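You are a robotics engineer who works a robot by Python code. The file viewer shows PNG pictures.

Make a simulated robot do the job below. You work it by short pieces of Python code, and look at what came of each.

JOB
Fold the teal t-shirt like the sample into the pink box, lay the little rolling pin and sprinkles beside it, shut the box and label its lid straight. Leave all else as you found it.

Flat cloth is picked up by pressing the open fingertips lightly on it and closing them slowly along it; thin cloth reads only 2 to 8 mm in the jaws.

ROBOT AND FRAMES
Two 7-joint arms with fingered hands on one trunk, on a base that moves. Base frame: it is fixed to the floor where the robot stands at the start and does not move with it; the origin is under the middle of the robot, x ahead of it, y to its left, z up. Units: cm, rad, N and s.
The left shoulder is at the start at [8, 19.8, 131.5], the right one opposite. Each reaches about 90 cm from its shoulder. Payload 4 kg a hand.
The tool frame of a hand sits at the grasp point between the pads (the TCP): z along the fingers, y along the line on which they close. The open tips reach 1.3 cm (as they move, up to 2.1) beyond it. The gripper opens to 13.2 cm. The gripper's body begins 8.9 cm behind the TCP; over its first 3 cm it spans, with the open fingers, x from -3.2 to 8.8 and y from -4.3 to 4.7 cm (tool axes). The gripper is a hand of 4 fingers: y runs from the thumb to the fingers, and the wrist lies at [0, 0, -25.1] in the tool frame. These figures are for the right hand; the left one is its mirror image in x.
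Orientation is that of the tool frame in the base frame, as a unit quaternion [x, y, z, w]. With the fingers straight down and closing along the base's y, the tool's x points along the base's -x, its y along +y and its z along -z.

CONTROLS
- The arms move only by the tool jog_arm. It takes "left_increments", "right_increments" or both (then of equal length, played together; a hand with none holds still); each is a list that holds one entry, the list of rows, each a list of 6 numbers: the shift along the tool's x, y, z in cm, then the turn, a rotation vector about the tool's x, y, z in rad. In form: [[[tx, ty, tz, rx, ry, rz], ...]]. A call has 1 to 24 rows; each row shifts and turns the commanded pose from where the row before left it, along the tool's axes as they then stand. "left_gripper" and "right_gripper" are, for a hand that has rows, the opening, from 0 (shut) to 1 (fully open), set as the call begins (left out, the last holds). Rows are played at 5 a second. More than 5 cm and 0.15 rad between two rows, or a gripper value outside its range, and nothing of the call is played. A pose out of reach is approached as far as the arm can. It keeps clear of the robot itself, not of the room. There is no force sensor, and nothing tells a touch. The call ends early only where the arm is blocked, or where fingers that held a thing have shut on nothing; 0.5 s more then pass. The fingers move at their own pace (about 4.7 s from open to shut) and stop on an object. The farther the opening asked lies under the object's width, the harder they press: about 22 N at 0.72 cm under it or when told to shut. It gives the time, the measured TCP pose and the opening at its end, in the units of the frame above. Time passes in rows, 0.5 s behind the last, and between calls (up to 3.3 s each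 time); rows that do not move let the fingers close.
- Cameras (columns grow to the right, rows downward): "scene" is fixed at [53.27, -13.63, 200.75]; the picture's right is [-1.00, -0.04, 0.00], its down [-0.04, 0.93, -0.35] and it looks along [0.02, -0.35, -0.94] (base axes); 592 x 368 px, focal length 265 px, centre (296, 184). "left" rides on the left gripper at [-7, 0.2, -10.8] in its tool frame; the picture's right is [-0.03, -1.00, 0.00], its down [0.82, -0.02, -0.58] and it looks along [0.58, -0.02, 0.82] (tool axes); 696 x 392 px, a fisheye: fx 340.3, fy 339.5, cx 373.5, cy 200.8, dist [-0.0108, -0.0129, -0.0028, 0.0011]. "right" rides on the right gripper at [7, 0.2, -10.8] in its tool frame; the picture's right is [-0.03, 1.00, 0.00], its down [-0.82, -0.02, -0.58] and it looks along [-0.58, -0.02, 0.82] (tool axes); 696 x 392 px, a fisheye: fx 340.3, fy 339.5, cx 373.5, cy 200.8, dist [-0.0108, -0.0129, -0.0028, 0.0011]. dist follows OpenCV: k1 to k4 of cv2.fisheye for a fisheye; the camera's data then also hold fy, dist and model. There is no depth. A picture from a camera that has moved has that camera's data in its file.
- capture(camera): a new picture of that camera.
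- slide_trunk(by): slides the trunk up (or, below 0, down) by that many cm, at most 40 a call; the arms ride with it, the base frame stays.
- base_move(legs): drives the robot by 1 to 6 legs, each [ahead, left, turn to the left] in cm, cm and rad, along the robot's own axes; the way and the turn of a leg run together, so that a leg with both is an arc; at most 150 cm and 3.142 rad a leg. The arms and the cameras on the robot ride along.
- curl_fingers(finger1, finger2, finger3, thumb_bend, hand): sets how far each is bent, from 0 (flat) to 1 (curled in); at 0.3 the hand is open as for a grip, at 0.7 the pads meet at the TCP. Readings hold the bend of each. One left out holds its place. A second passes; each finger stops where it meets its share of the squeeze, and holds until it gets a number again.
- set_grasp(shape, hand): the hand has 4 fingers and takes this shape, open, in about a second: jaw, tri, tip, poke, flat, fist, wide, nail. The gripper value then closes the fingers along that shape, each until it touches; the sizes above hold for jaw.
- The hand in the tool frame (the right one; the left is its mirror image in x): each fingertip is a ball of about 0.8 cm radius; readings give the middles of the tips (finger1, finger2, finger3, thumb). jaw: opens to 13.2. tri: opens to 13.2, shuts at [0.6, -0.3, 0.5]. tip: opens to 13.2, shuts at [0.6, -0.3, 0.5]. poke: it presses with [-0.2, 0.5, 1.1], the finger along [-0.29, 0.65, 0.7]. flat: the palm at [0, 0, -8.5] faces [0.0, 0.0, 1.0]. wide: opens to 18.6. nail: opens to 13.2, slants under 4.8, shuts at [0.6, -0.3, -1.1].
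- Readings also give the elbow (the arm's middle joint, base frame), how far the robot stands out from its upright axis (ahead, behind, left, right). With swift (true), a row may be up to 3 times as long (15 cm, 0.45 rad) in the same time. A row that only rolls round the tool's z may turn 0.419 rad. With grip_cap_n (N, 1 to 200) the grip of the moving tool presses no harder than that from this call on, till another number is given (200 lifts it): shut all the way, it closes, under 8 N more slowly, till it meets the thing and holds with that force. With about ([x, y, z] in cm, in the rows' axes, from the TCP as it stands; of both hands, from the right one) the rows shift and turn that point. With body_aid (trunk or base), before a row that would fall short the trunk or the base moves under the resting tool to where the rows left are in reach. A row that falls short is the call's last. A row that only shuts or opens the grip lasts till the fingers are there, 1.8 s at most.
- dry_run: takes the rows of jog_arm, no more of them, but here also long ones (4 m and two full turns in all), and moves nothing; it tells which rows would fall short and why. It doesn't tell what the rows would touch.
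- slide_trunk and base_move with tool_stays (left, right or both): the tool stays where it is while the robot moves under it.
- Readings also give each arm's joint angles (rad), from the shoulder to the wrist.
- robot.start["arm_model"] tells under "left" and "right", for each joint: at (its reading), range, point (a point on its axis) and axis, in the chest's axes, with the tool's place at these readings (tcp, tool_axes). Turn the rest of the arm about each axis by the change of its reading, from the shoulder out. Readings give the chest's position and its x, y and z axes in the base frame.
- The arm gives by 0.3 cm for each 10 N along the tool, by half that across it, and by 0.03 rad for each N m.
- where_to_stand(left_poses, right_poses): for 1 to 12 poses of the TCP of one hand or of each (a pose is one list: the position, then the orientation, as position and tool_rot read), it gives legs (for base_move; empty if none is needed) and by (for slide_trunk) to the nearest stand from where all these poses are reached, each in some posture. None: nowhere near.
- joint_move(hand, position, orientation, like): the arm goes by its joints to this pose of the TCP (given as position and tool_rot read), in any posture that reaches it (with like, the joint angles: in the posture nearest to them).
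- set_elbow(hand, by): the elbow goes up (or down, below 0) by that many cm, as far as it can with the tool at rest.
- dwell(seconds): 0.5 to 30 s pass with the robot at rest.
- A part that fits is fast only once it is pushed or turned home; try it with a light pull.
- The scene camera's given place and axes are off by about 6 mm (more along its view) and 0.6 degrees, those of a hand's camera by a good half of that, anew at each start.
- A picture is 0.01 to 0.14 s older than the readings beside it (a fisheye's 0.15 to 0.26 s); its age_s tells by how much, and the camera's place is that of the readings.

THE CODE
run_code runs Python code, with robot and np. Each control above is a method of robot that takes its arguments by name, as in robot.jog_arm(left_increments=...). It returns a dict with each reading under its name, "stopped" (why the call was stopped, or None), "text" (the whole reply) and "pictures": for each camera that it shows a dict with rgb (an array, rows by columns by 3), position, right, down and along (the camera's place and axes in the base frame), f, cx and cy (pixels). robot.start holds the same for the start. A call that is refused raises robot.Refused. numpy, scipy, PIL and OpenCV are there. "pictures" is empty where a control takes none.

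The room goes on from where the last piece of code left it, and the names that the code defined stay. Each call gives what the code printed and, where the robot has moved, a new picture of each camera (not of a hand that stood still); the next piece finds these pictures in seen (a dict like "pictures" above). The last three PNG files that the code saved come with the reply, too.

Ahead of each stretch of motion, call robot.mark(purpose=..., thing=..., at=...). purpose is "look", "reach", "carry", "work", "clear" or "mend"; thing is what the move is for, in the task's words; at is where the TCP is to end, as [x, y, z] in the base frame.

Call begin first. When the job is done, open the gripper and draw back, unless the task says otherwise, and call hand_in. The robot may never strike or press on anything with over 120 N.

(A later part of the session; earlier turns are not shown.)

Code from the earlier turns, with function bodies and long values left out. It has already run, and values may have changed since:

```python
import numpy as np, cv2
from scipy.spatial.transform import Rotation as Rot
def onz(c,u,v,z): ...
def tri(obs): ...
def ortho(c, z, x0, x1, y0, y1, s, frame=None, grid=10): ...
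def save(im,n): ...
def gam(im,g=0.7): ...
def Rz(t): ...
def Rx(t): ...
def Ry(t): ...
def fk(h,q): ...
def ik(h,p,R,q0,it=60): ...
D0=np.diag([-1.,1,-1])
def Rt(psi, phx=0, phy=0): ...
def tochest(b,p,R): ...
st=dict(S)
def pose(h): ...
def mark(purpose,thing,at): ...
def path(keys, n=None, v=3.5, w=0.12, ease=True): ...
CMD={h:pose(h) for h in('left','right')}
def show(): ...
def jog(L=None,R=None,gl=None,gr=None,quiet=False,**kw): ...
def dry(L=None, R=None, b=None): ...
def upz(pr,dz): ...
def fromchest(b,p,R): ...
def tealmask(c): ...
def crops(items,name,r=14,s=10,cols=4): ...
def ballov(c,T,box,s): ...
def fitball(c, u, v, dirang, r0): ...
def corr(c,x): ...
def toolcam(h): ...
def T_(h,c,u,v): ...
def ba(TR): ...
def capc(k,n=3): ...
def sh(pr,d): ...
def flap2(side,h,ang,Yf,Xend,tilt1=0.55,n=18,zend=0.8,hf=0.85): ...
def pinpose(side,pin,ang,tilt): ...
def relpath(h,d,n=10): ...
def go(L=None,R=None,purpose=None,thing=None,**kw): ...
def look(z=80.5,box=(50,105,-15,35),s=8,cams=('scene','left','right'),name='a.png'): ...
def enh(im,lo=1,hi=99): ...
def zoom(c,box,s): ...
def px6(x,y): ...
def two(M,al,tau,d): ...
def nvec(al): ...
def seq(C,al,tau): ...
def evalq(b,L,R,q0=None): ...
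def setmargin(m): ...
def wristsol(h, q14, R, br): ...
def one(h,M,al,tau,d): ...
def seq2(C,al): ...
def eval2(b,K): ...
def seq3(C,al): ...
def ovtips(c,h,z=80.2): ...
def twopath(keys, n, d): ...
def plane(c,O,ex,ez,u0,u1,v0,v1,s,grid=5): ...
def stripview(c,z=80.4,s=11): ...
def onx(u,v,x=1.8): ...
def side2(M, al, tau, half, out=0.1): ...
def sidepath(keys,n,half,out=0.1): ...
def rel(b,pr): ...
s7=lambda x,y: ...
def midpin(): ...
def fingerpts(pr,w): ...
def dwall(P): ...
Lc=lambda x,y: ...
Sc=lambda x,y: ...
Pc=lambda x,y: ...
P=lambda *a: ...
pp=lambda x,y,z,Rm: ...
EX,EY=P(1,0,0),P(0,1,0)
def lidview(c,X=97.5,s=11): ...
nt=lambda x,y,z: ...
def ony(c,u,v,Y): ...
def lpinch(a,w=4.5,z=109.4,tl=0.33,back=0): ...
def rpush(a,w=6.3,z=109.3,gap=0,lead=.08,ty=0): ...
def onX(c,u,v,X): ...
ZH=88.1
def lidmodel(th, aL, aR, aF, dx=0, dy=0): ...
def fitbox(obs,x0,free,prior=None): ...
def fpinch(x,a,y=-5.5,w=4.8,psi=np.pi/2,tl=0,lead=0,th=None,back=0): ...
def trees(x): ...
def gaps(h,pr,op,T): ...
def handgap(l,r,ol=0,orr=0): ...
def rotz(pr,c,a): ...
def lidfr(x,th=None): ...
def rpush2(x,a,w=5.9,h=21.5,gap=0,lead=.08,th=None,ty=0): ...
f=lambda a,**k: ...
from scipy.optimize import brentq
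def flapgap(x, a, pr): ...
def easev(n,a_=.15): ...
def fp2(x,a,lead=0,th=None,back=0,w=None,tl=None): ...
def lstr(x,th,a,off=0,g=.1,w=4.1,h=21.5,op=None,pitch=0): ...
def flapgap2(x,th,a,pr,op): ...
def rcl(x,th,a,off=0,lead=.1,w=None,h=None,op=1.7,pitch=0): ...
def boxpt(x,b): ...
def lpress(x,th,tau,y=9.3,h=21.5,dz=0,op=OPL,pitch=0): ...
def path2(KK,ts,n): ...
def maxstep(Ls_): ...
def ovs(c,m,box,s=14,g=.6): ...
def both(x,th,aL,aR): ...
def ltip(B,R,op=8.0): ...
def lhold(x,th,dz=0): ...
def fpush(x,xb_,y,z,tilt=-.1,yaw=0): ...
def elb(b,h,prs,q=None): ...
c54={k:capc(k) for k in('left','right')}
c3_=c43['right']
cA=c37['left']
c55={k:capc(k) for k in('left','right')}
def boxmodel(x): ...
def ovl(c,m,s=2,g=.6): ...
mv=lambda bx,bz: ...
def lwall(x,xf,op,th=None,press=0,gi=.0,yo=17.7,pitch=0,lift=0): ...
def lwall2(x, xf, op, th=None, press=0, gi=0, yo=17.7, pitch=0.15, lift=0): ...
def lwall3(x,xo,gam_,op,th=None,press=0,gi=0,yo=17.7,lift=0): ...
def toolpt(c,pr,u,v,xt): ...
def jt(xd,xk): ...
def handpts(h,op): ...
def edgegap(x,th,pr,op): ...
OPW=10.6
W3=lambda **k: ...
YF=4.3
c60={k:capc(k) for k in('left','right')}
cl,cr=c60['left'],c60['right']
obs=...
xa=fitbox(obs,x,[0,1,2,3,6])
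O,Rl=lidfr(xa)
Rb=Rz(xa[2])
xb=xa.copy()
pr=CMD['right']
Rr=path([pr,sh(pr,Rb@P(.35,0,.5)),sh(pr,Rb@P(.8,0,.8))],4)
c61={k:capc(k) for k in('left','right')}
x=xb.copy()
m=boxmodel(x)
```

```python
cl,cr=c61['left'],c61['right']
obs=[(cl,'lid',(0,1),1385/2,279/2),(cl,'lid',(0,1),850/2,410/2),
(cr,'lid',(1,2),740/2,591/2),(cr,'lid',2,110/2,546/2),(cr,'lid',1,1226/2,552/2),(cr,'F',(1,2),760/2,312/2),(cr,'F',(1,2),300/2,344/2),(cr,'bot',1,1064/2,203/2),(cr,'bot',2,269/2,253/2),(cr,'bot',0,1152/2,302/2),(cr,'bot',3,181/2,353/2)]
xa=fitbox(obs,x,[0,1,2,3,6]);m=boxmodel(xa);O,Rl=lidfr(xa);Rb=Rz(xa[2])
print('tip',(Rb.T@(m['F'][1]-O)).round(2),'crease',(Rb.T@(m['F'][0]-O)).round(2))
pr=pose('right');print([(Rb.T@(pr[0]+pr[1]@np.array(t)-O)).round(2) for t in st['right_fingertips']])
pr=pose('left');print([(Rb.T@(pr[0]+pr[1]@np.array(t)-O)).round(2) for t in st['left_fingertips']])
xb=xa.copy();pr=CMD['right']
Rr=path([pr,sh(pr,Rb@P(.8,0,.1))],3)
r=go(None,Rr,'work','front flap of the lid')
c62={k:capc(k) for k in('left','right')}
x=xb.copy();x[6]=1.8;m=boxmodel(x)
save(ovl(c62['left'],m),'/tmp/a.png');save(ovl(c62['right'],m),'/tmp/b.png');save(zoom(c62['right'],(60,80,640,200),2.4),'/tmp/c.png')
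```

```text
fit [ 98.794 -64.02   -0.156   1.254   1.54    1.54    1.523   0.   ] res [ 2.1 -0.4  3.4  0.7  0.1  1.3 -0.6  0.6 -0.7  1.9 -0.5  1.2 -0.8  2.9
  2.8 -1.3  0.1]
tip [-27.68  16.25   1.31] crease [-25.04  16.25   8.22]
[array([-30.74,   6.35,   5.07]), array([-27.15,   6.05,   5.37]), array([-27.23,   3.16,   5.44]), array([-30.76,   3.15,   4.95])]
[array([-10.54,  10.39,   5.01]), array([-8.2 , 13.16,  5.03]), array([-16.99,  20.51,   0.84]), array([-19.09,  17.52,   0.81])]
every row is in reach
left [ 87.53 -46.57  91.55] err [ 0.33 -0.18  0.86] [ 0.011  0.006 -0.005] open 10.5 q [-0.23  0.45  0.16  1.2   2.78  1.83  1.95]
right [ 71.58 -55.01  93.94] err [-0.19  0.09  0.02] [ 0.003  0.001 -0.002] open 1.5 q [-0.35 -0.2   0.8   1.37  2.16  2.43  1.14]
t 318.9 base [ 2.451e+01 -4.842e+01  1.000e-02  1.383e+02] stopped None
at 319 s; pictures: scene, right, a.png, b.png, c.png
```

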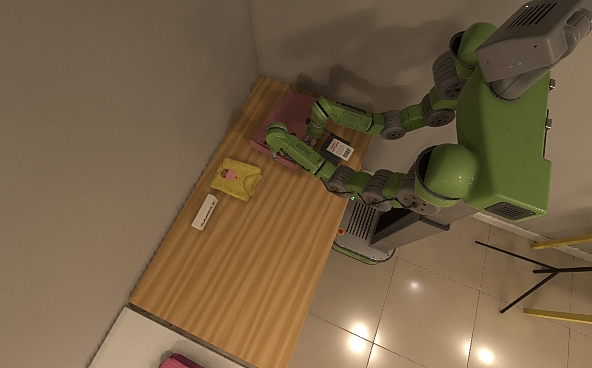

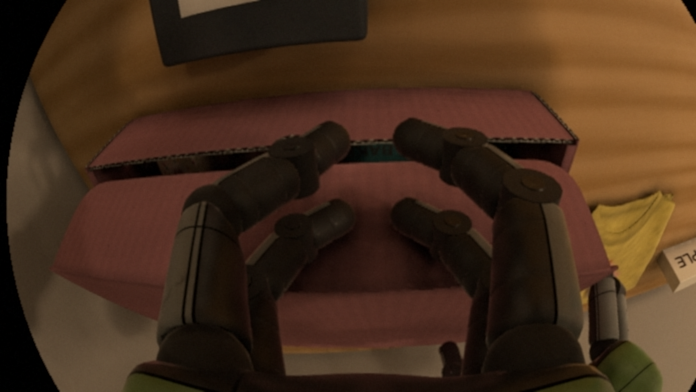

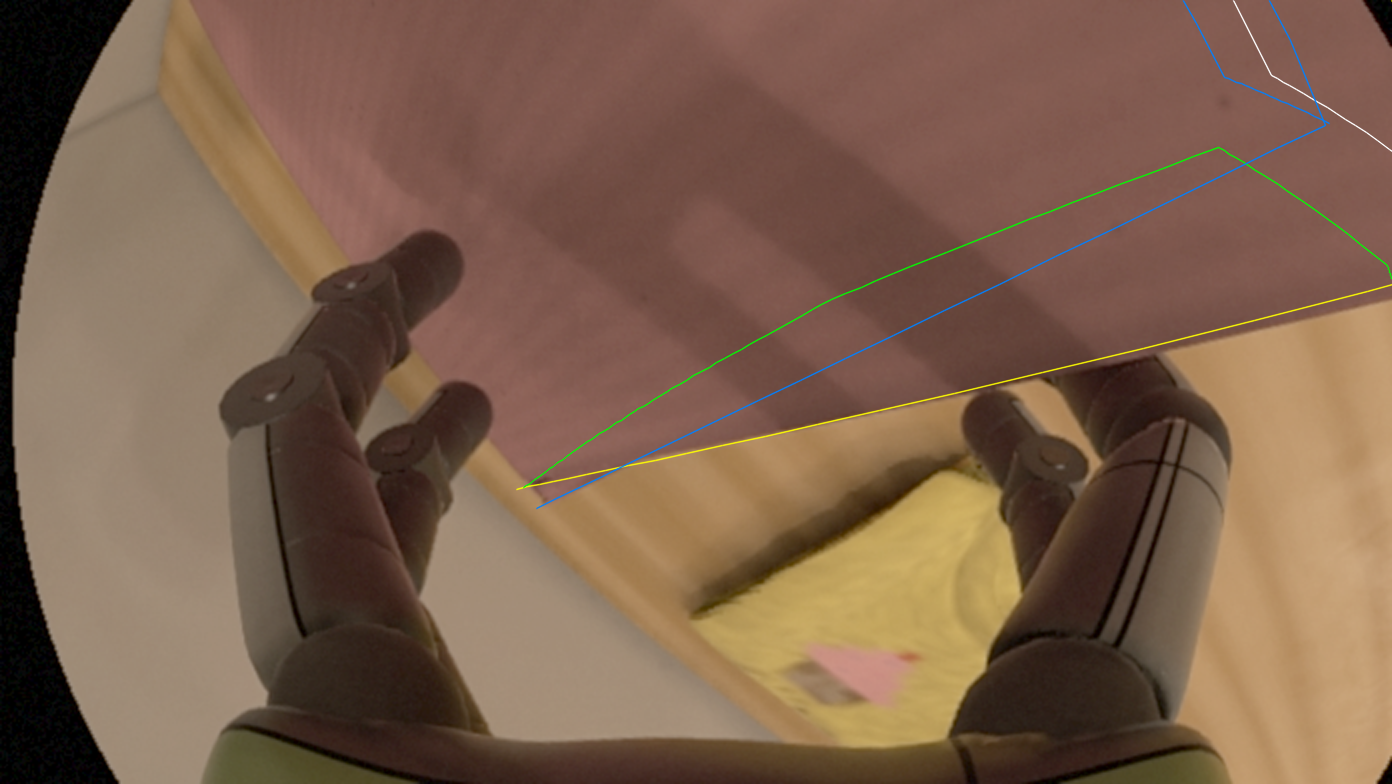

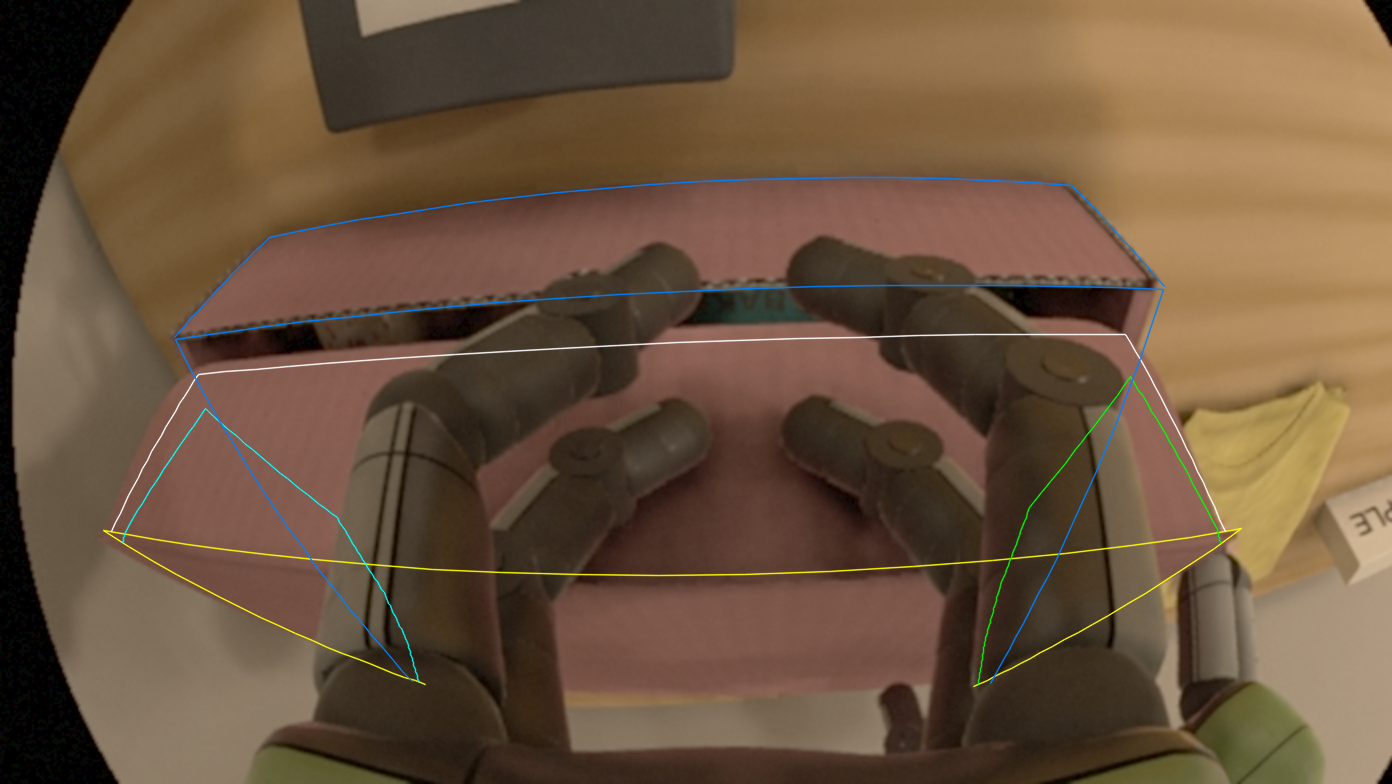

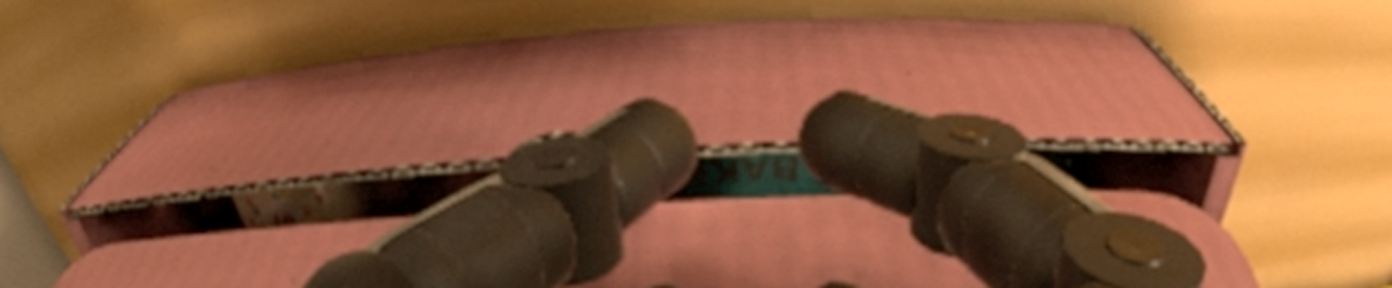

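```python
cl,cr=c62['left'],c62['right']
obs=[(cl,'lid',(0,1),1385/2,301/2),(cl,'lid',(0,1),850/2,418/2),
(cr,'lid',(1,2),740/2,580/2),(cr,'lid',2,104/2,540/2),(cr,'lid',1,1238/2,540/2),(cr,'F',(1,2),760/2,324/2),(cr,'F',(1,2),300/2,353/2),(cr,'bot',1,1069/2,186/2),(cr,'bot',2,268/2,239/2),(cr,'bot',0,1160/2,282/2),(cr,'bot',3,173/2,336/2)]
xa=fitbox(obs,x,[0,1,2,3,6]);m=boxmodel(xa);xb=xa.copy();O,Rl=lidfr(xb);Rb=Rz(xb[2])
print('tip',(Rb.T@(m['F'][1]-O)).round(2),'crease',(Rb.T@(m['F'][0]-O)).round(2))
prR=CMD['right'];ball=prR[0]+prR[1]@P(-1.8,0,.5)
def follow(dth,extra):
    q=O+Rb@Ry(-dth)@Rb.T@(ball-O)+Rb@P(extra,0,0);return sh(prR,q-ball)
prL=CMD['left'];piv=prL[0]+prL[1]@P(-1.8,-6.1,.5);inn=pose('left')[0]+pose('left')[1]@P(-1.8,6.1,.5);vi=Rb.T@(inn-O);print(vi.round(2))
def roll(dz):
    ax=prL[1][:,0];best=None
    f=lambda t:(Rot.from_rotvec(ax*t).as_matrix()@(prL[1]@P(0,12.2,0)))[2]-(prL[1]@P(0,12.2,0))[2]+dz
    Q=Rot.from_rotvec(ax*brentq(f,-.6,.6)).as_matrix();return (piv+Q@(prL[0]-piv),Q@prL[1])
ph0=np.pi/2-xb[3];KK=[(prL,prR)]
for dth,ex in[(.02,.3),(.06,.35),(.09,.3),(.12,.25)]:
    ph=ph0-dth;zt=-(vi[0]+.25*dth/.12)*np.tan(ph)+.95/np.cos(ph)+.15;KK.append((roll(max(0,vi[2]-zt)),follow(dth,ex)));print(round(vi[2]-zt,2),(Rb.T@(KK[-1][1][0]+prR[1]@P(-1.8,0,.5)-O)).round(2))
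Lb,Rb_=path2(KK,[0,.03,.07,.1,.13],7)
r=go(Lb,Rb_,'work','lid of the box')
c63={k:capc(k) for k in('left','right')}
x=xb.copy();x[3]+=.12;x[6]=1.78;m=boxmodel(x)
save(ovl(c63['left'],m),'/tmp/a.png');save(ovl(c63['right'],m),'/tmp/b.png');save(zoom(c63['right'],(60,80,640,220),2.4),'/tmp/c.png')
```

```text
fit [ 98.855 -64.048  -0.155   1.244   1.54    1.54    1.689   0.   ] res [ 1.9 -1.5  3.3 -1.3 -1.2  1.6 -0.7  0.2 -0.3  0.4 -0.2  0.2 -0.5  1.1
  2.6  0.3  1. ]
tip [-26.49  16.25   1.21] crease [-24.96  16.25   8.45]
[-10.57  10.33   5.14]
0.66 [-26.11   4.63   4.97]
1.15 [-26.24   4.63   3.91]
1.51 [-26.39   4.63   3.11]
1.86 [-26.53   4.63   2.31]
every row is in reach
left [ 87.82 -46.97  90.64] err [ 0.39 -0.31  0.85] [ 0.009  0.006 -0.006] open 10.62 q [-0.28  0.59  0.12  1.02  2.65  1.89  1.96]
right [ 71.36 -55.03  90.85] err [-0.19  0.03  0.12] [ 0.003 -0.001 -0.002] open 1.47 q [-0.35 -0.18  0.7   1.4   2.25  2.31  1.23]
t 320.8 base [ 2.451e+01 -4.842e+01  1.000e-02  1.383e+02] stopped None
at 321 s; pictures: scene, right, left, a.png, b.png, c.png
```

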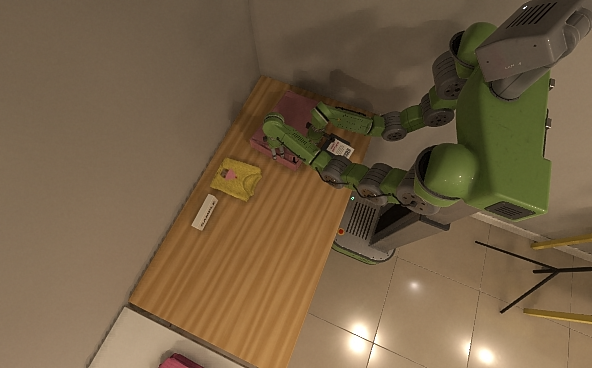

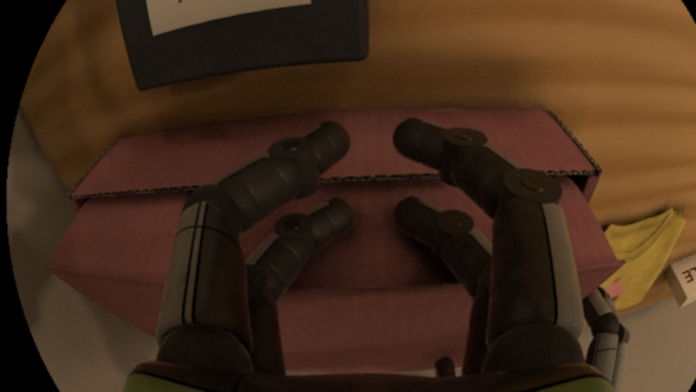

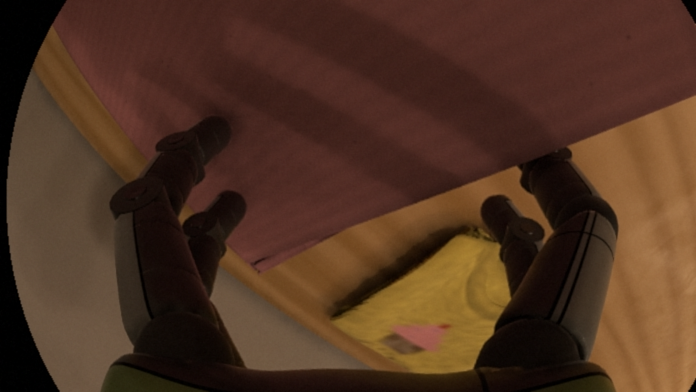

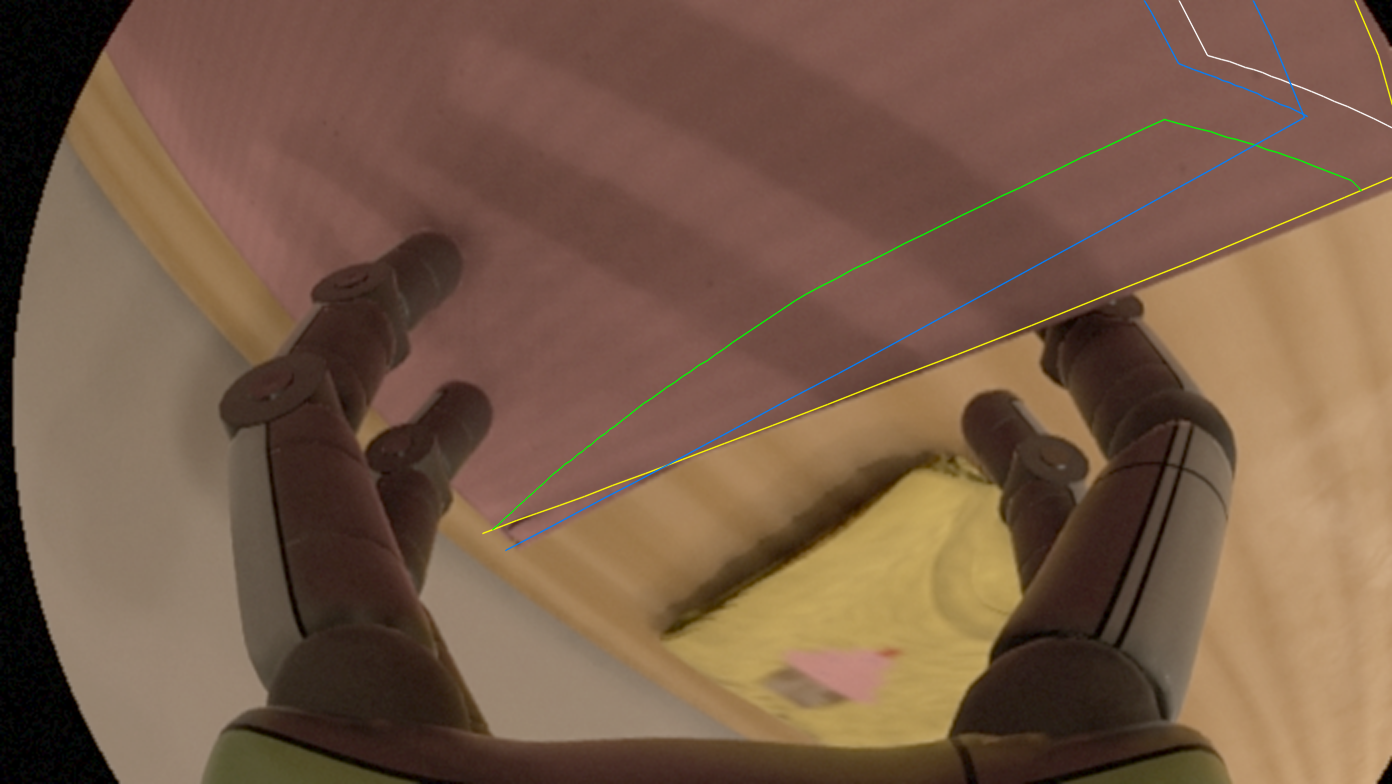

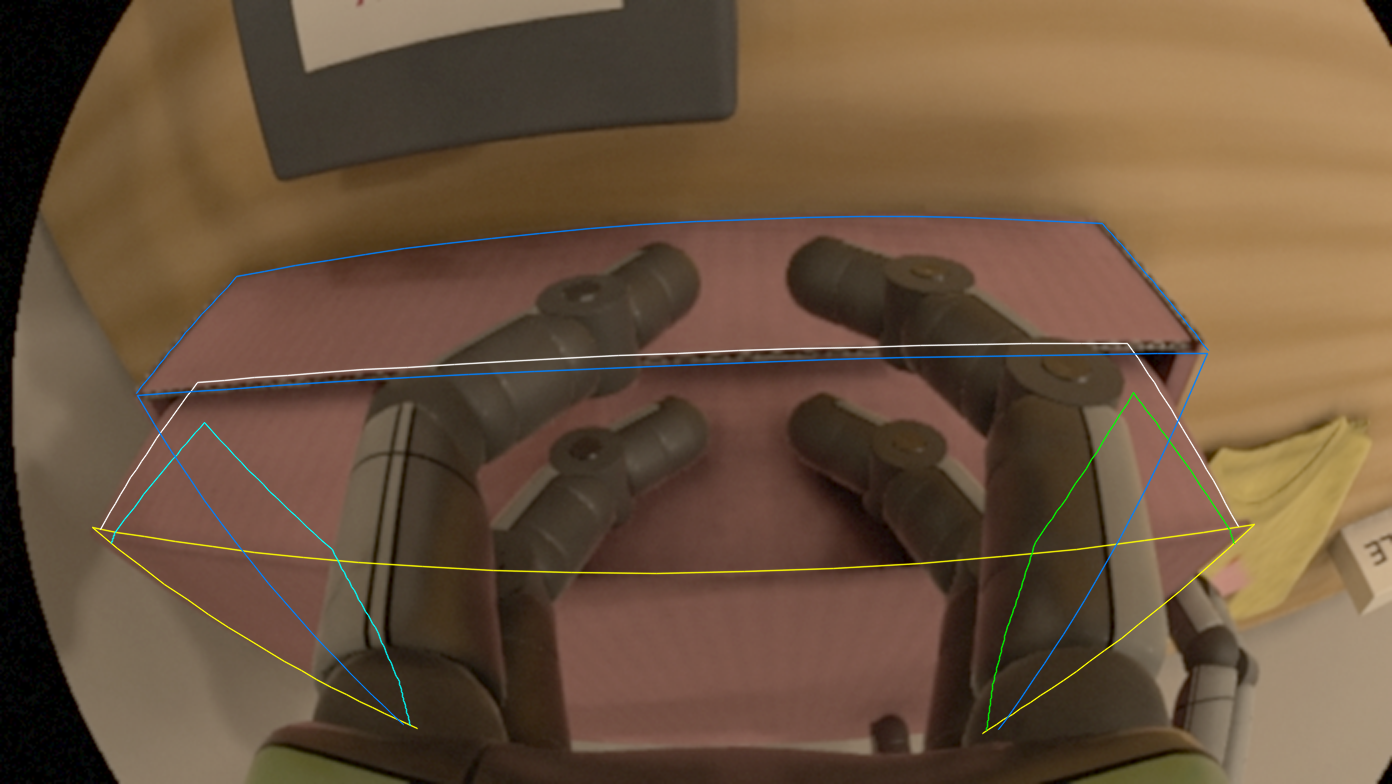

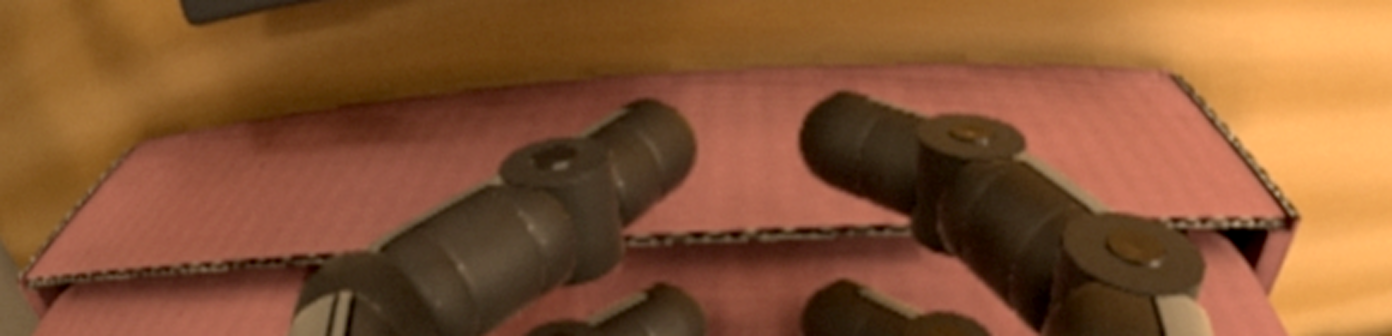

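```python
xb[3]+=.12;O,Rl=lidfr(xb);Rb=Rz(xb[2])
Rp_=Rb@D0
def rtop(bx,by,bz): return (boxpt(xb,(bx,by,bz))+P(0,0,.5),Rp_)   # mid of tip centres
pr=CMD['right']
R1=path([pr,sh(pr,Rb@P(-1.3,0,.6)),sh(pr,Rb@P(-1.4,-.6,4.0)),rtop(-25.5,2,7.3),rtop(-22.6,.5,6.5)],8,v=2,w=.14)
R2=path([R1[-1],rtop(-22.9,0,3.2),rtop(-23,0,.55)],7)
pl=CMD['left'];l1=sh(pl,Rb@P(0,.3,1.6));l2=sh(pl,Rb@P(-2,4,8))
L1=[pl]*5+path([pl,l1],3);L2=path([l1,l2],7)
x=xb.copy();x[6]=1.72;T=trees(x)
print([(gaps('right',r_,1.6,T)['lid'],gaps('right',r_,1.6,T)['F']) for r_ in R1]);print([handgap(l,r_,OPW,1.6) for l,r_ in zip(L1+L2,R1+R2)])
r=dry(L1+L2,R1+R2)
```

```text
[(0.8, 0.4), (1.3, 1.1), (1.3, 1.3), (1.0, 1.0), (1.1, 1.1), (1.0, 1.0), (0.6, 0.6), (0.4, 0.8)]
[5.4, 6.2, 6.0, 5.3, 3.9, 3.5, 4.2, 4.7, 5.2, 5.9, 6.7, 7.2, 7.9, 8.4, 8.7]
every row is in reach
at 321 s; pictures: scene
```

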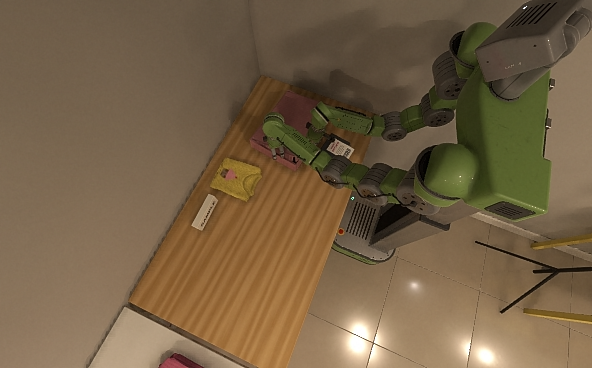

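```python
mark('reach','lid of the box',R1[-1][0]);r=jog(L1,R1,quiet=True)
if not r['stopped']:
    mark('work','lid of the box',R2[-1][0]);r=jog(L2,R2)
c64={k:capc(k) for k in('left','right')};cs=c64['scene']=capc('scene',8)
x=xb.copy();x[3]=np.pi/2;x[6]=1.57;m=boxmodel(x);m={k:m[k] for k in('lid','rim','bot')}
save(ovl(c64['left'],m),'/tmp/a.png');save(ovl(c64['right'],m),'/tmp/b.png');save(ovs(cs,None,(235,75,365,185),8),'/tmp/c.png')
pr=pose('right');print([(Rb.T@(pr[0]+pr[1]@np.array(t)-O)).round(2) for t in st['right_fingertips']])
```

```text
left [ 86.14 -42.53  97.83] err [ 0.06 -0.13  0.04] [ 0.001 -0.003 -0.004] open 10.62 q [-0.2   0.44  0.33  1.22  2.45  2.28  1.7 ]
right [ 76.18 -60.44  89.28] err [0.05 0.04 0.13] [-0.002 -0.004 -0.002] open 1.57 q [-0.17  0.02  0.63  1.18  2.3   2.3   1.06]
t 324.8 base [ 2.4510e+01 -4.8420e+01  1.0000e-02  1.3829e+02] stopped None
[array([-24.76,   1.65,   0.7 ]), array([-21.15,   1.65,   0.6 ]), array([-21.2 ,  -1.51,   0.75]), array([-24.73,  -1.59,   0.58])]
at 325 s; pictures: scene, right, left, a.png, b.png, c.png
```

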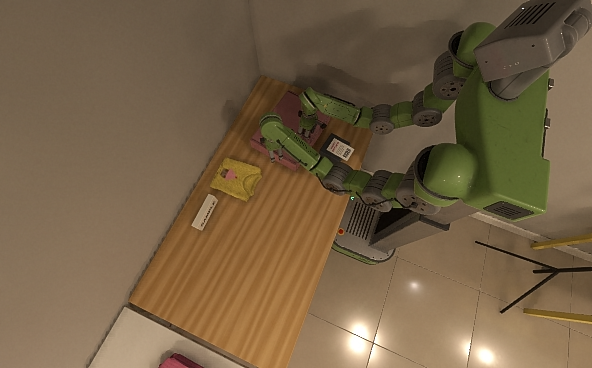

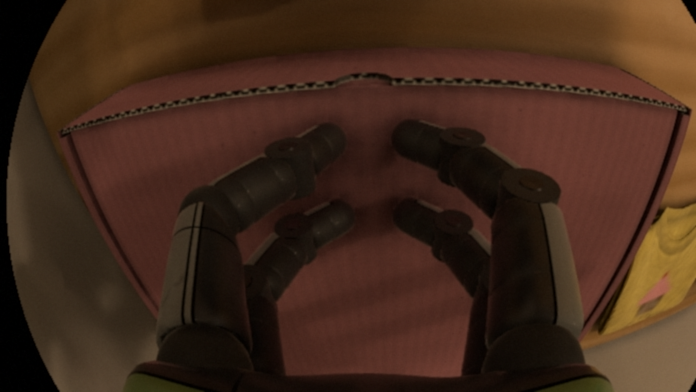

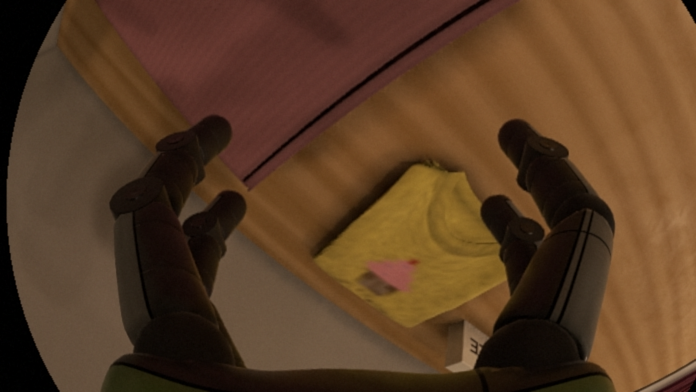

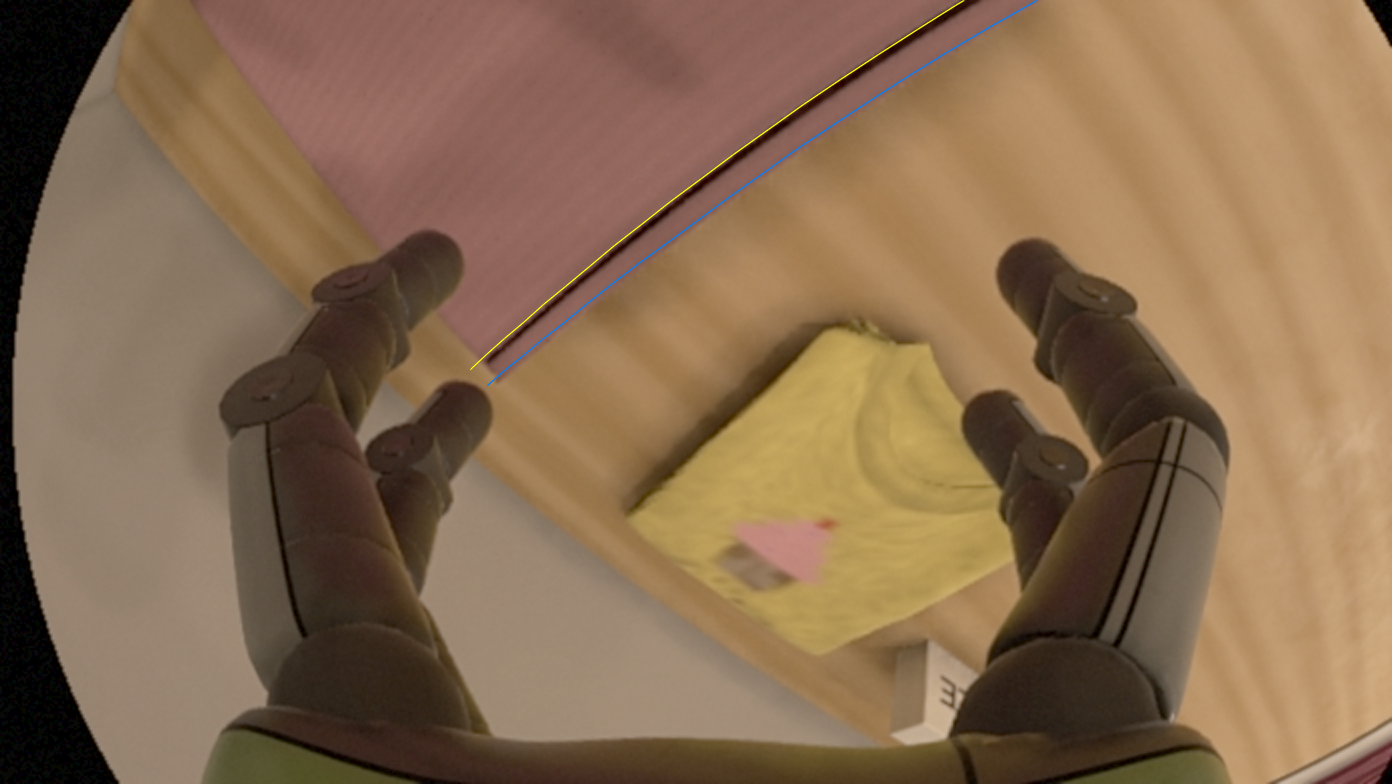

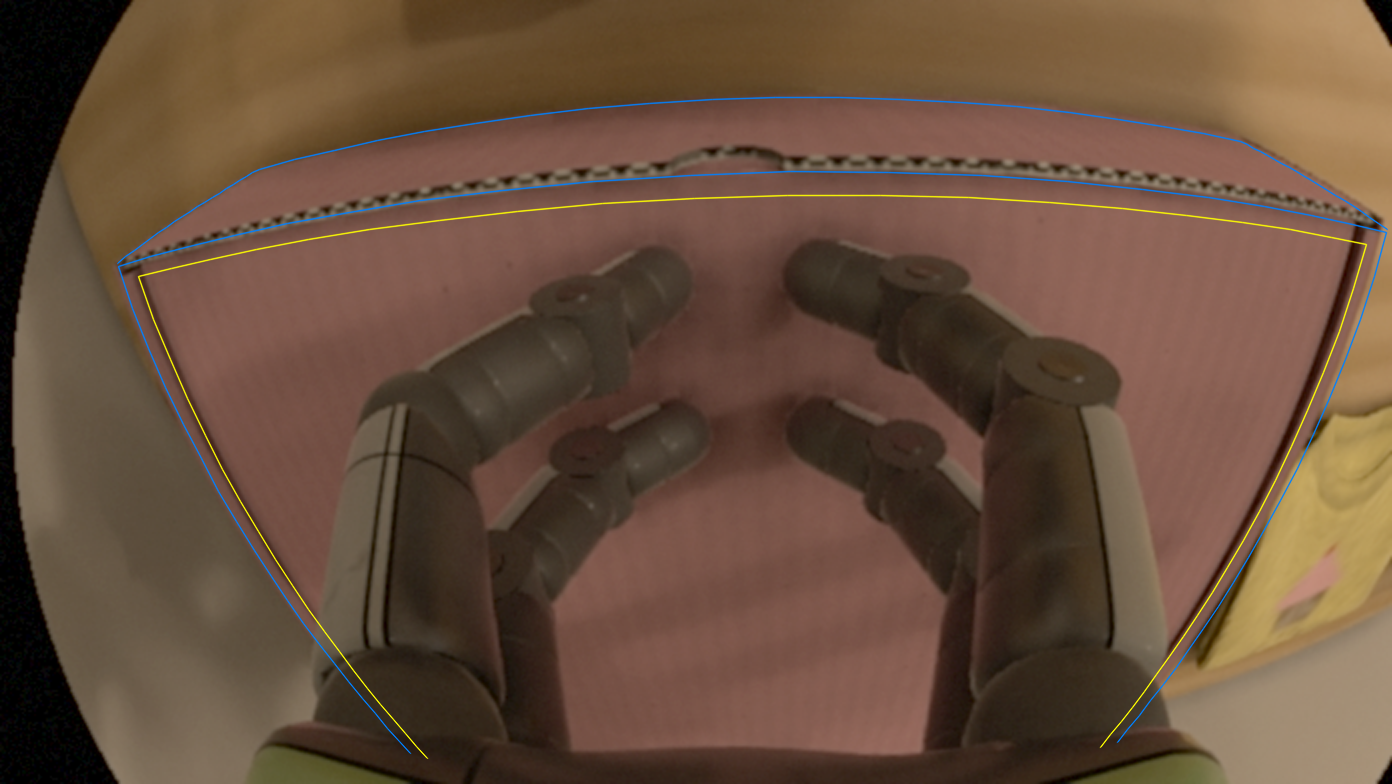

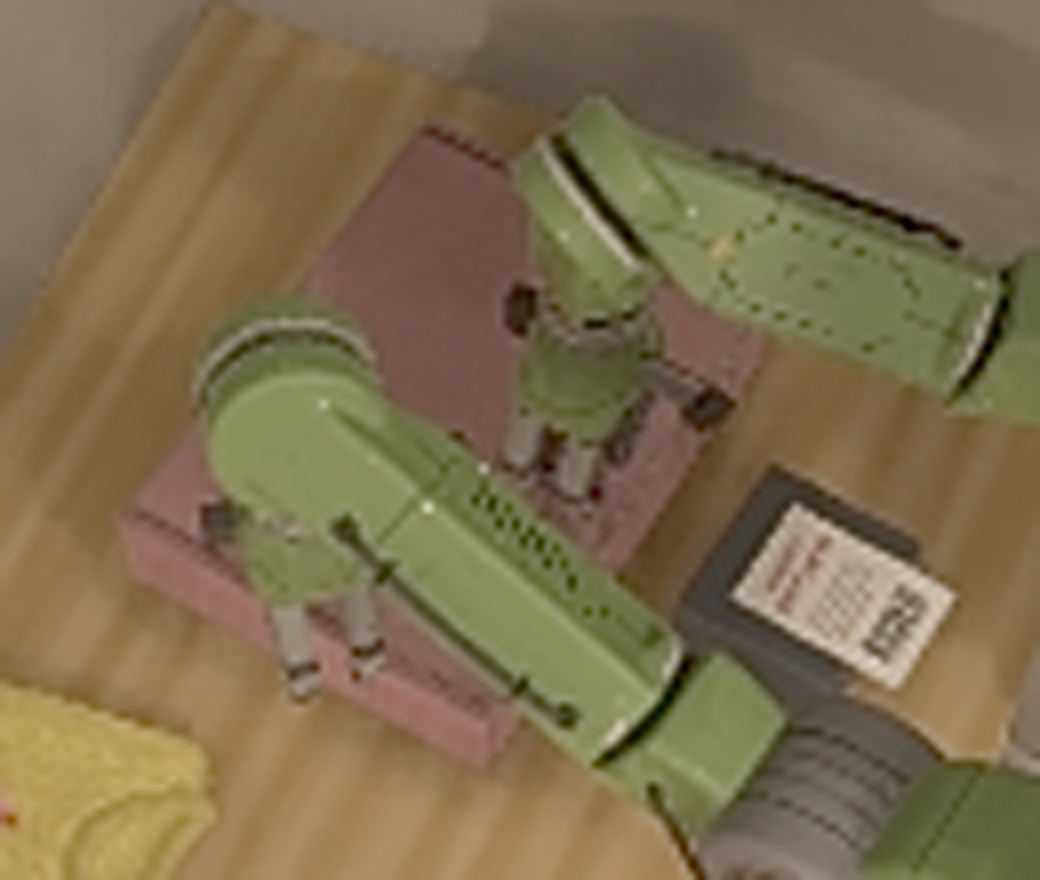

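```python
r=go(None,path([CMD['right'],rtop(-23,0,.05)],2),'work','lid of the box')
pr=pose('right');print([(Rb.T@(pr[0]+pr[1]@np.array(t)-O)).round(2) for t in st['right_fingertips']])
c65={k:capc(k) for k in('right',)};save(ovl(c65['right'],m),'/tmp/b.png')
```

```text
every row is in reach
left [ 86.07 -42.52  97.85] err [-0.01 -0.12  0.06] [ 0.001 -0.003 -0.004] open 10.62 q [-0.2   0.44  0.32  1.22  2.45  2.27  1.7 ]
right [ 76.2  -60.42  89.08] err [0.07 0.07 0.43] [-0.001 -0.008  0.   ] open 1.63 q [-0.17  0.02  0.62  1.18  2.31  2.28  1.07]
t 325.7 base [ 2.4500e+01 -4.8420e+01  1.0000e-02  1.3831e+02] stopped None
[array([-24.74,   1.68,   0.5 ]), array([-21.14,   1.68,   0.4 ]), array([-21.18,  -1.48,   0.55]), array([-24.71,  -1.56,   0.38])]
at 326 s; pictures: scene, b.png
```

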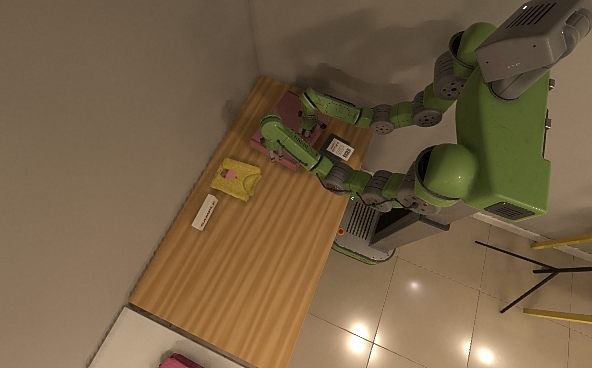

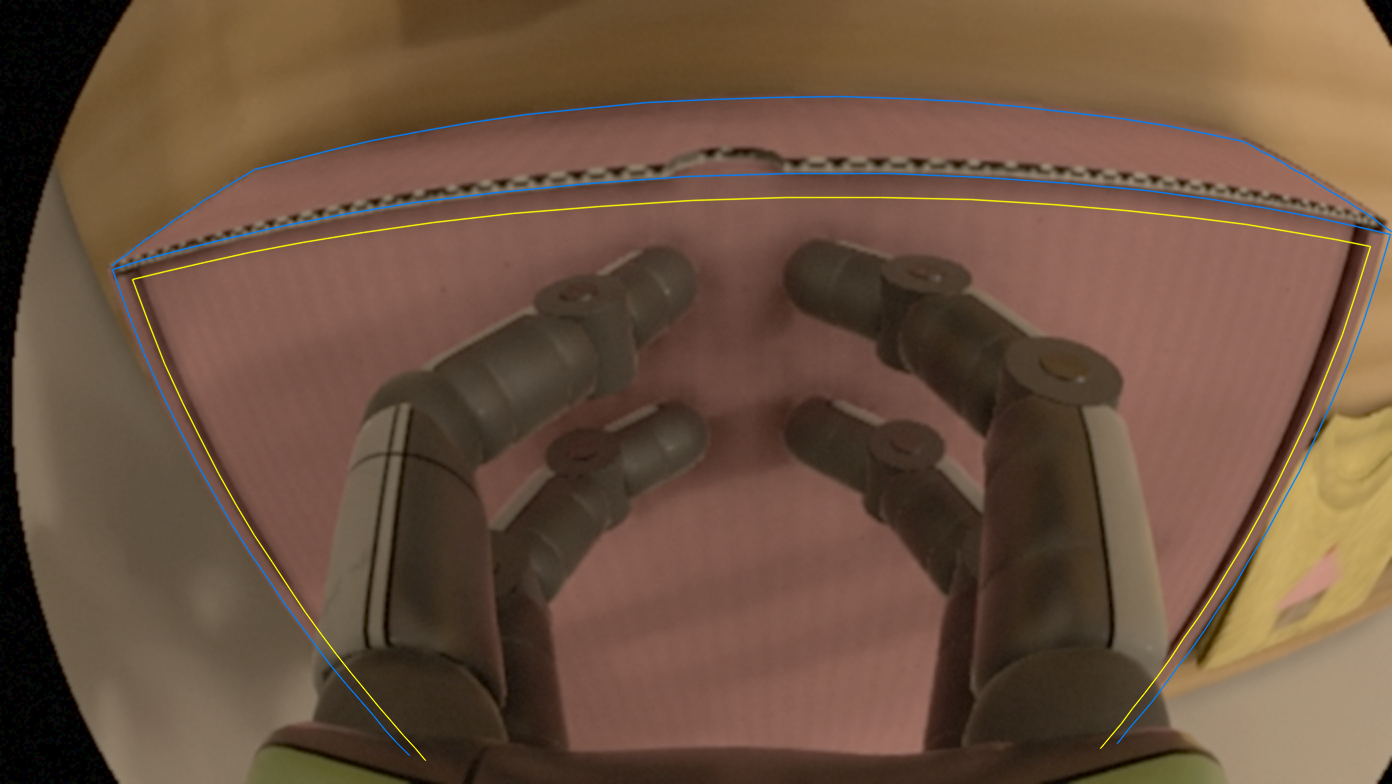

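```python
Z5=lambda x0,y0,u,v,s=5:(x0+(u+.5)/s-.5,y0+(v+.5)/s-.5)
cS=c64['scene']
pts={'near left':[(c3_,*Z5(40,0,95,310)),(cA,*Z5(60,60,73,284)),(cS,*Z5(235,75,897,687,8))],
'near right':[(c3_,*Z5(40,0,195,535)),(cA,*Z5(60,60,152,447)),(cS,*Z5(235,75,953,598,8))],
'far left':[(c3_,*Z5(40,0,325,62)),(cA,*Z5(60,60,330,288)),(cS,*Z5(235,75,733,596,8)),(c55['right'],788/2-.25,174/2-.25),(c54['right'],781/2-.25,287/2-.25)],
'far right':[(c3_,*Z5(40,0,433,317)),(cA,*Z5(60,60,402,471)),(cS,*Z5(235,75,796,503,8)),(c55['right'],470/2-.25,195/2-.25)]}
for k,v in pts.items(): print(k,tri(v),[onz(*o,87.6).round(1)[:2] for o in v])
save(gam(ortho(c54['right'],87.6,50,70,-68,-50,40,grid=1),.6),'/tmp/a.png')
save(gam(ortho(c3_,87.6,50,70,-68,-50,40,grid=1),.6),'/tmp/b.png')
```

```text
near left (array([ 52.94, -54.32,  87.51]), [np.float64(0.13), np.float64(0.19), np.float64(0.18)]) [array([ 52.9, -54.2]), array([ 53.4, -54.1]), array([ 52.9, -54.5])]
near right (array([ 51.66, -61.69,  87.37]), [np.float64(0.18), np.float64(0.14), np.float64(0.06)]) [array([ 51.6, -61.7]), array([ 52.2, -61.4]), array([ 51.7, -61.5])]
far left (array([ 64.22, -56.18,  87.54]), [np.float64(0.11), np.float64(0.22), np.float64(0.2), np.float64(0.04), np.float64(0.03)]) [array([ 64.1, -56.1]), array([ 64.6, -55.9]), array([ 64.1, -56.4]), array([ 64.2, -56.1]), array([ 64.2, -56.2])]
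far right (array([ 62.93, -63.71,  87.57]), [np.float64(0.15), np.float64(0.23), np.float64(0.27), np.float64(0.06)]) [array([ 62.9, -63.6]), array([ 63.3, -63.4]), array([ 62.8, -64. ]), array([ 63. , -63.7])]
at 326 s; pictures: a.png, b.png
```

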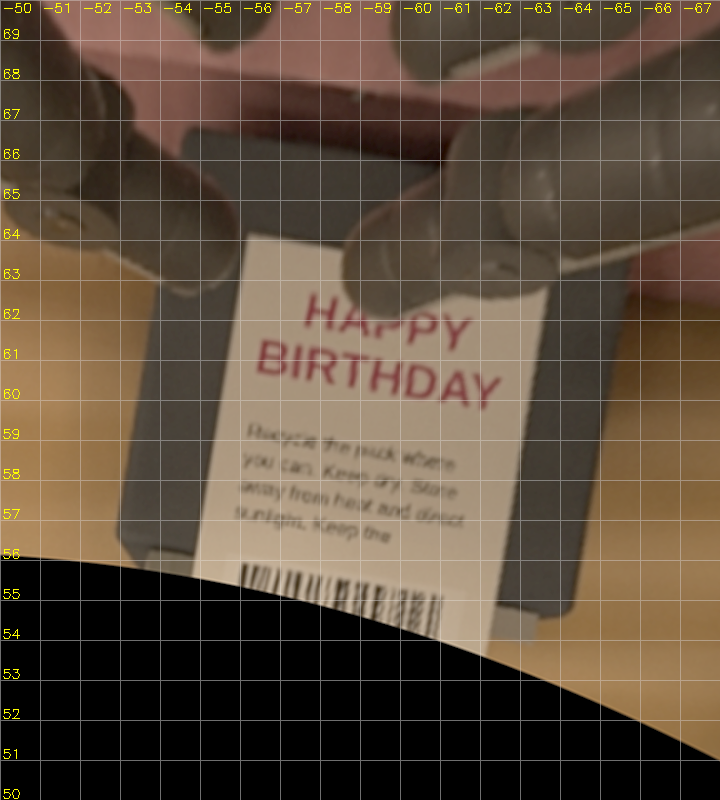

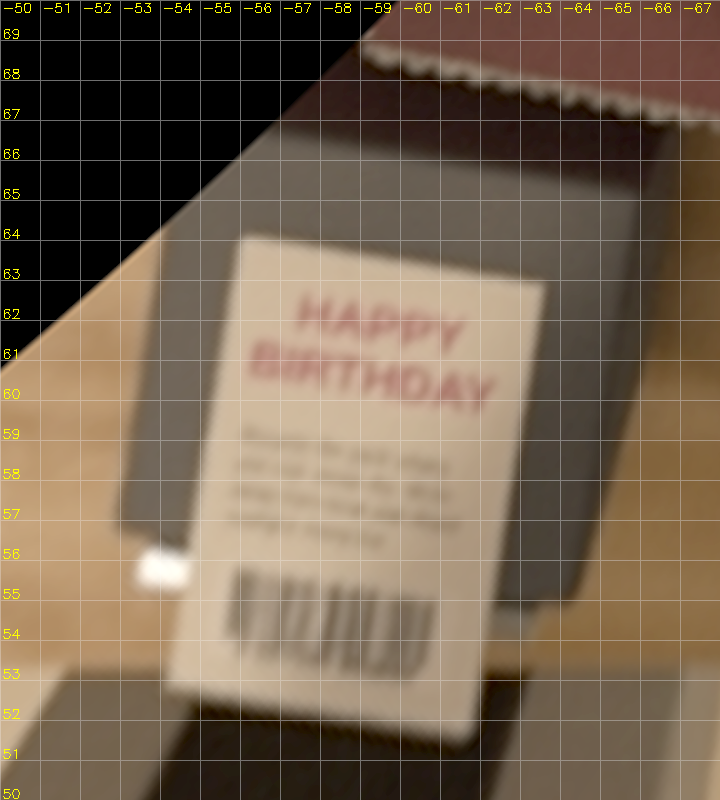

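```python
LY=-0.169;LN=P(52.3,-58.0,87.5);ES=Rz(LY)@EX
def hpinch(p,yaw,g):
    # fingers pointing along yaw, pitched g below level, closing axis upright; p = point between the tips
    R=Rz(yaw)@Ry(-(np.pi/2-g))@Rt(np.pi/2,0,0);return (p-R[:,2]*.5,R)
G0=.3;pk=hpinch(LN+ES*1.25,LY,G0);pre=sh(pk,-pk[1][:,2]*6);print(pk[1].round(2))
peel=hpinch(LN+ES*2.5+P(0,0,6),LY,.6)
ZL=87.9
def lplace(bx,hgt,g): return hpinch(boxpt(xb,(bx,0,ZL-ZH+hgt)),xb[2],g)
def rpress(bx,by,dz,pitch=0,psi=0,roll=0):
    R=Rb@Ry(pitch)@Rx(roll)@Rz(psi)@D0;return (boxpt(xb,(bx,by,ZL-ZH+.8+dz))-R[:,2]*.5,R)
LP=[pre,pk,peel,lplace(-17.5,6,.7),lplace(-17.5,3.2,.7)]
print([l[0].round(1) for l in LP])
def scanL(bb,prs,seeds):
    best=None
    for q0 in seeds:
        q=np.array(q0);E=0;mg=9;ex=99;mj6=9
        for pr in prs:
            q,e=ik('left',*tochest(bb,*pr),q,60);E=max(E,e);mg=min(mg,2.862-abs(q[4]),2.862-abs(q[5]));mj6=min(mj6,abs(q[5]));pts=fk('left',q)[2]
            ex=min(ex,min(np.hypot(max(p[0]+3,0),max(abs(p[1])-14,0)) for p in(pts[2],pts[3],pts[5])))
        if best is None or E<best[0]-.05:best=(round(E,2),round(mg,2),round(mj6,2),round(ex,1),q.round(2))
    return best
seeds=[[-.8,-.2,.6,1.5,2.3,.8,.2],[-.8,-.2,.6,1.5,1.0,.8,1.5]]
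for bb in[(10,-48,0,125),(4,-48,0,125),(-2,-48,0,125),(10,-38,0,125),(4,-38,0,125),(4,-38,0,115),(8,-36,-.2,122),(4,-48,0,115),(4,-58,0,120),(-2,-58,0,120)]:
    print(bb,scanL(bb,LP[:3],seeds),scanL(bb,LP[3:],seeds))
```

```text
[[-0.17 -0.29  0.94]
 [-0.99  0.05 -0.16]
 [-0.   -0.96 -0.3 ]]
[array([ 47.4, -57.2,  89.4]), array([ 53.1, -58.1,  87.6]), array([ 54.4, -58.4,  93.8]), array([ 81.2, -61.3,  94.2]), array([ 81.2, -61.3,  91.4])]
(10, -48, 0, 125) (np.float64(0.02), np.float64(0.92), np.float64(1.28), np.float64(12.7), array([-1.03, -0.38,  0.76,  1.74,  1.94,  1.69,  0.2 ])) (np.float64(0.0), np.float64(0.45), np.float64(1.22), np.float64(17.0), array([-0.6 ,  0.45,  0.52,  0.86,  2.42,  1.22,  0.16]))
(4, -48, 0, 125) (np.float64(0.01), np.float64(0.77), np.float64(1.09), np.float64(12.3), array([-0.88, -0.27,  0.76,  1.62,  2.09,  1.57,  0.16])) (np.float64(0.0), np.float64(0.38), np.float64(1.03), np.float64(20.5), array([-0.54,  0.75,  0.33,  0.59,  2.49,  1.03,  0.23]))
(-2, -48, 0, 125) (np.float64(0.01), np.float64(0.65), np.float64(0.95), np.float64(11.8), array([-0.76, -0.13,  0.73,  1.47,  2.21,  1.46,  0.13])) (np.float64(1.79), np.float64(0.35), np.float64(0.55), np.float64(25.5), array([-0.49,  1.5 , -0.34,  0.11,  2.52,  0.55,  0.51]))
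(10, -38, 0, 125) (np.float64(0.01), np.float64(1.02), np.float64(1.39), np.float64(11.7), array([-1.16, -0.06,  0.67,  1.46,  1.84,  1.74,  0.3 ])) (np.float64(0.01), np.float64(0.56), np.float64(1.09), np.float64(20.0), array([-0.74,  0.85,  0.24,  0.54,  2.3 ,  1.09,  0.46]))
(4, -38, 0, 125) (np.float64(0.01), np.float64(0.89), np.float64(1.22), np.float64(12.3), array([-1.03,  0.04,  0.64,  1.36,  1.97,  1.6 ,  0.29])) (np.float64(2.37), np.float64(0.53), np.float64(0.7), np.float64(23.9), array([-0.67,  1.45, -0.31,  0.16,  2.33,  0.7 ,  0.71]))
(4, -38, 0, 115) (np.float64(0.02), np.float64(0.98), np.float64(1.39), np.float64(12.4), array([-1.03,  0.09,  0.83,  1.34,  1.88,  1.84,  0.04])) (np.float64(0.12), np.float64(0.51), np.float64(0.98), np.float64(23.8), array([-0.67,  1.45, -0.21,  0.33,  2.35,  0.98,  0.46]))
(8, -36, -0.2, 122) (np.float64(0.01), np.float64(1.01), np.float64(1.49), np.float64(12.3), array([-1.  , -0.07,  0.73,  1.49,  1.77,  1.85,  0.21])) (np.float64(0.0), np.float64(0.58), np.float64(1.23), np.float64(20.4), array([-0.56,  0.74,  0.38,  0.65,  2.28,  1.23,  0.35]))
(4, -48, 0, 115) (np.float64(0.01), np.float64(0.88), np.float64(1.29), np.float64(12.2), array([-0.88, -0.22,  0.98,  1.59,  1.99,  1.85, -0.1 ])) (np.float64(0.01), np.float64(0.41), np.float64(1.29), np.float64(20.8), array([-0.54,  0.76,  0.49,  0.65,  2.45,  1.29,  0.05]))
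(4, -58, 0, 120) (np.float64(0.0), np.float64(0.6), np.float64(0.96), np.float64(11.8), array([-0.65, -0.55,  0.98,  1.81,  2.26,  1.6 , -0.1 ])) (np.float64(0.0), np.float64(0.27), np.float64(1.26), np.float64(18.3), array([-0.38,  0.48,  0.61,  0.83,  2.6 ,  1.26, -0.11]))
(-2, -58, 0, 120) (np.float64(0.01), np.float64(0.49), np.float64(0.87), np.float64(10.6), array([-0.54, -0.37,  0.95,  1.64,  2.37,  1.55, -0.15])) (np.float64(0.0), np.float64(0.19), np.float64(1.05), np.float64(22.4), array([-0.34,  0.82,  0.38,  0.55,  2.68,  1.05, -0.04]))
at 326 s; pictures: none, as the robot has not moved
```

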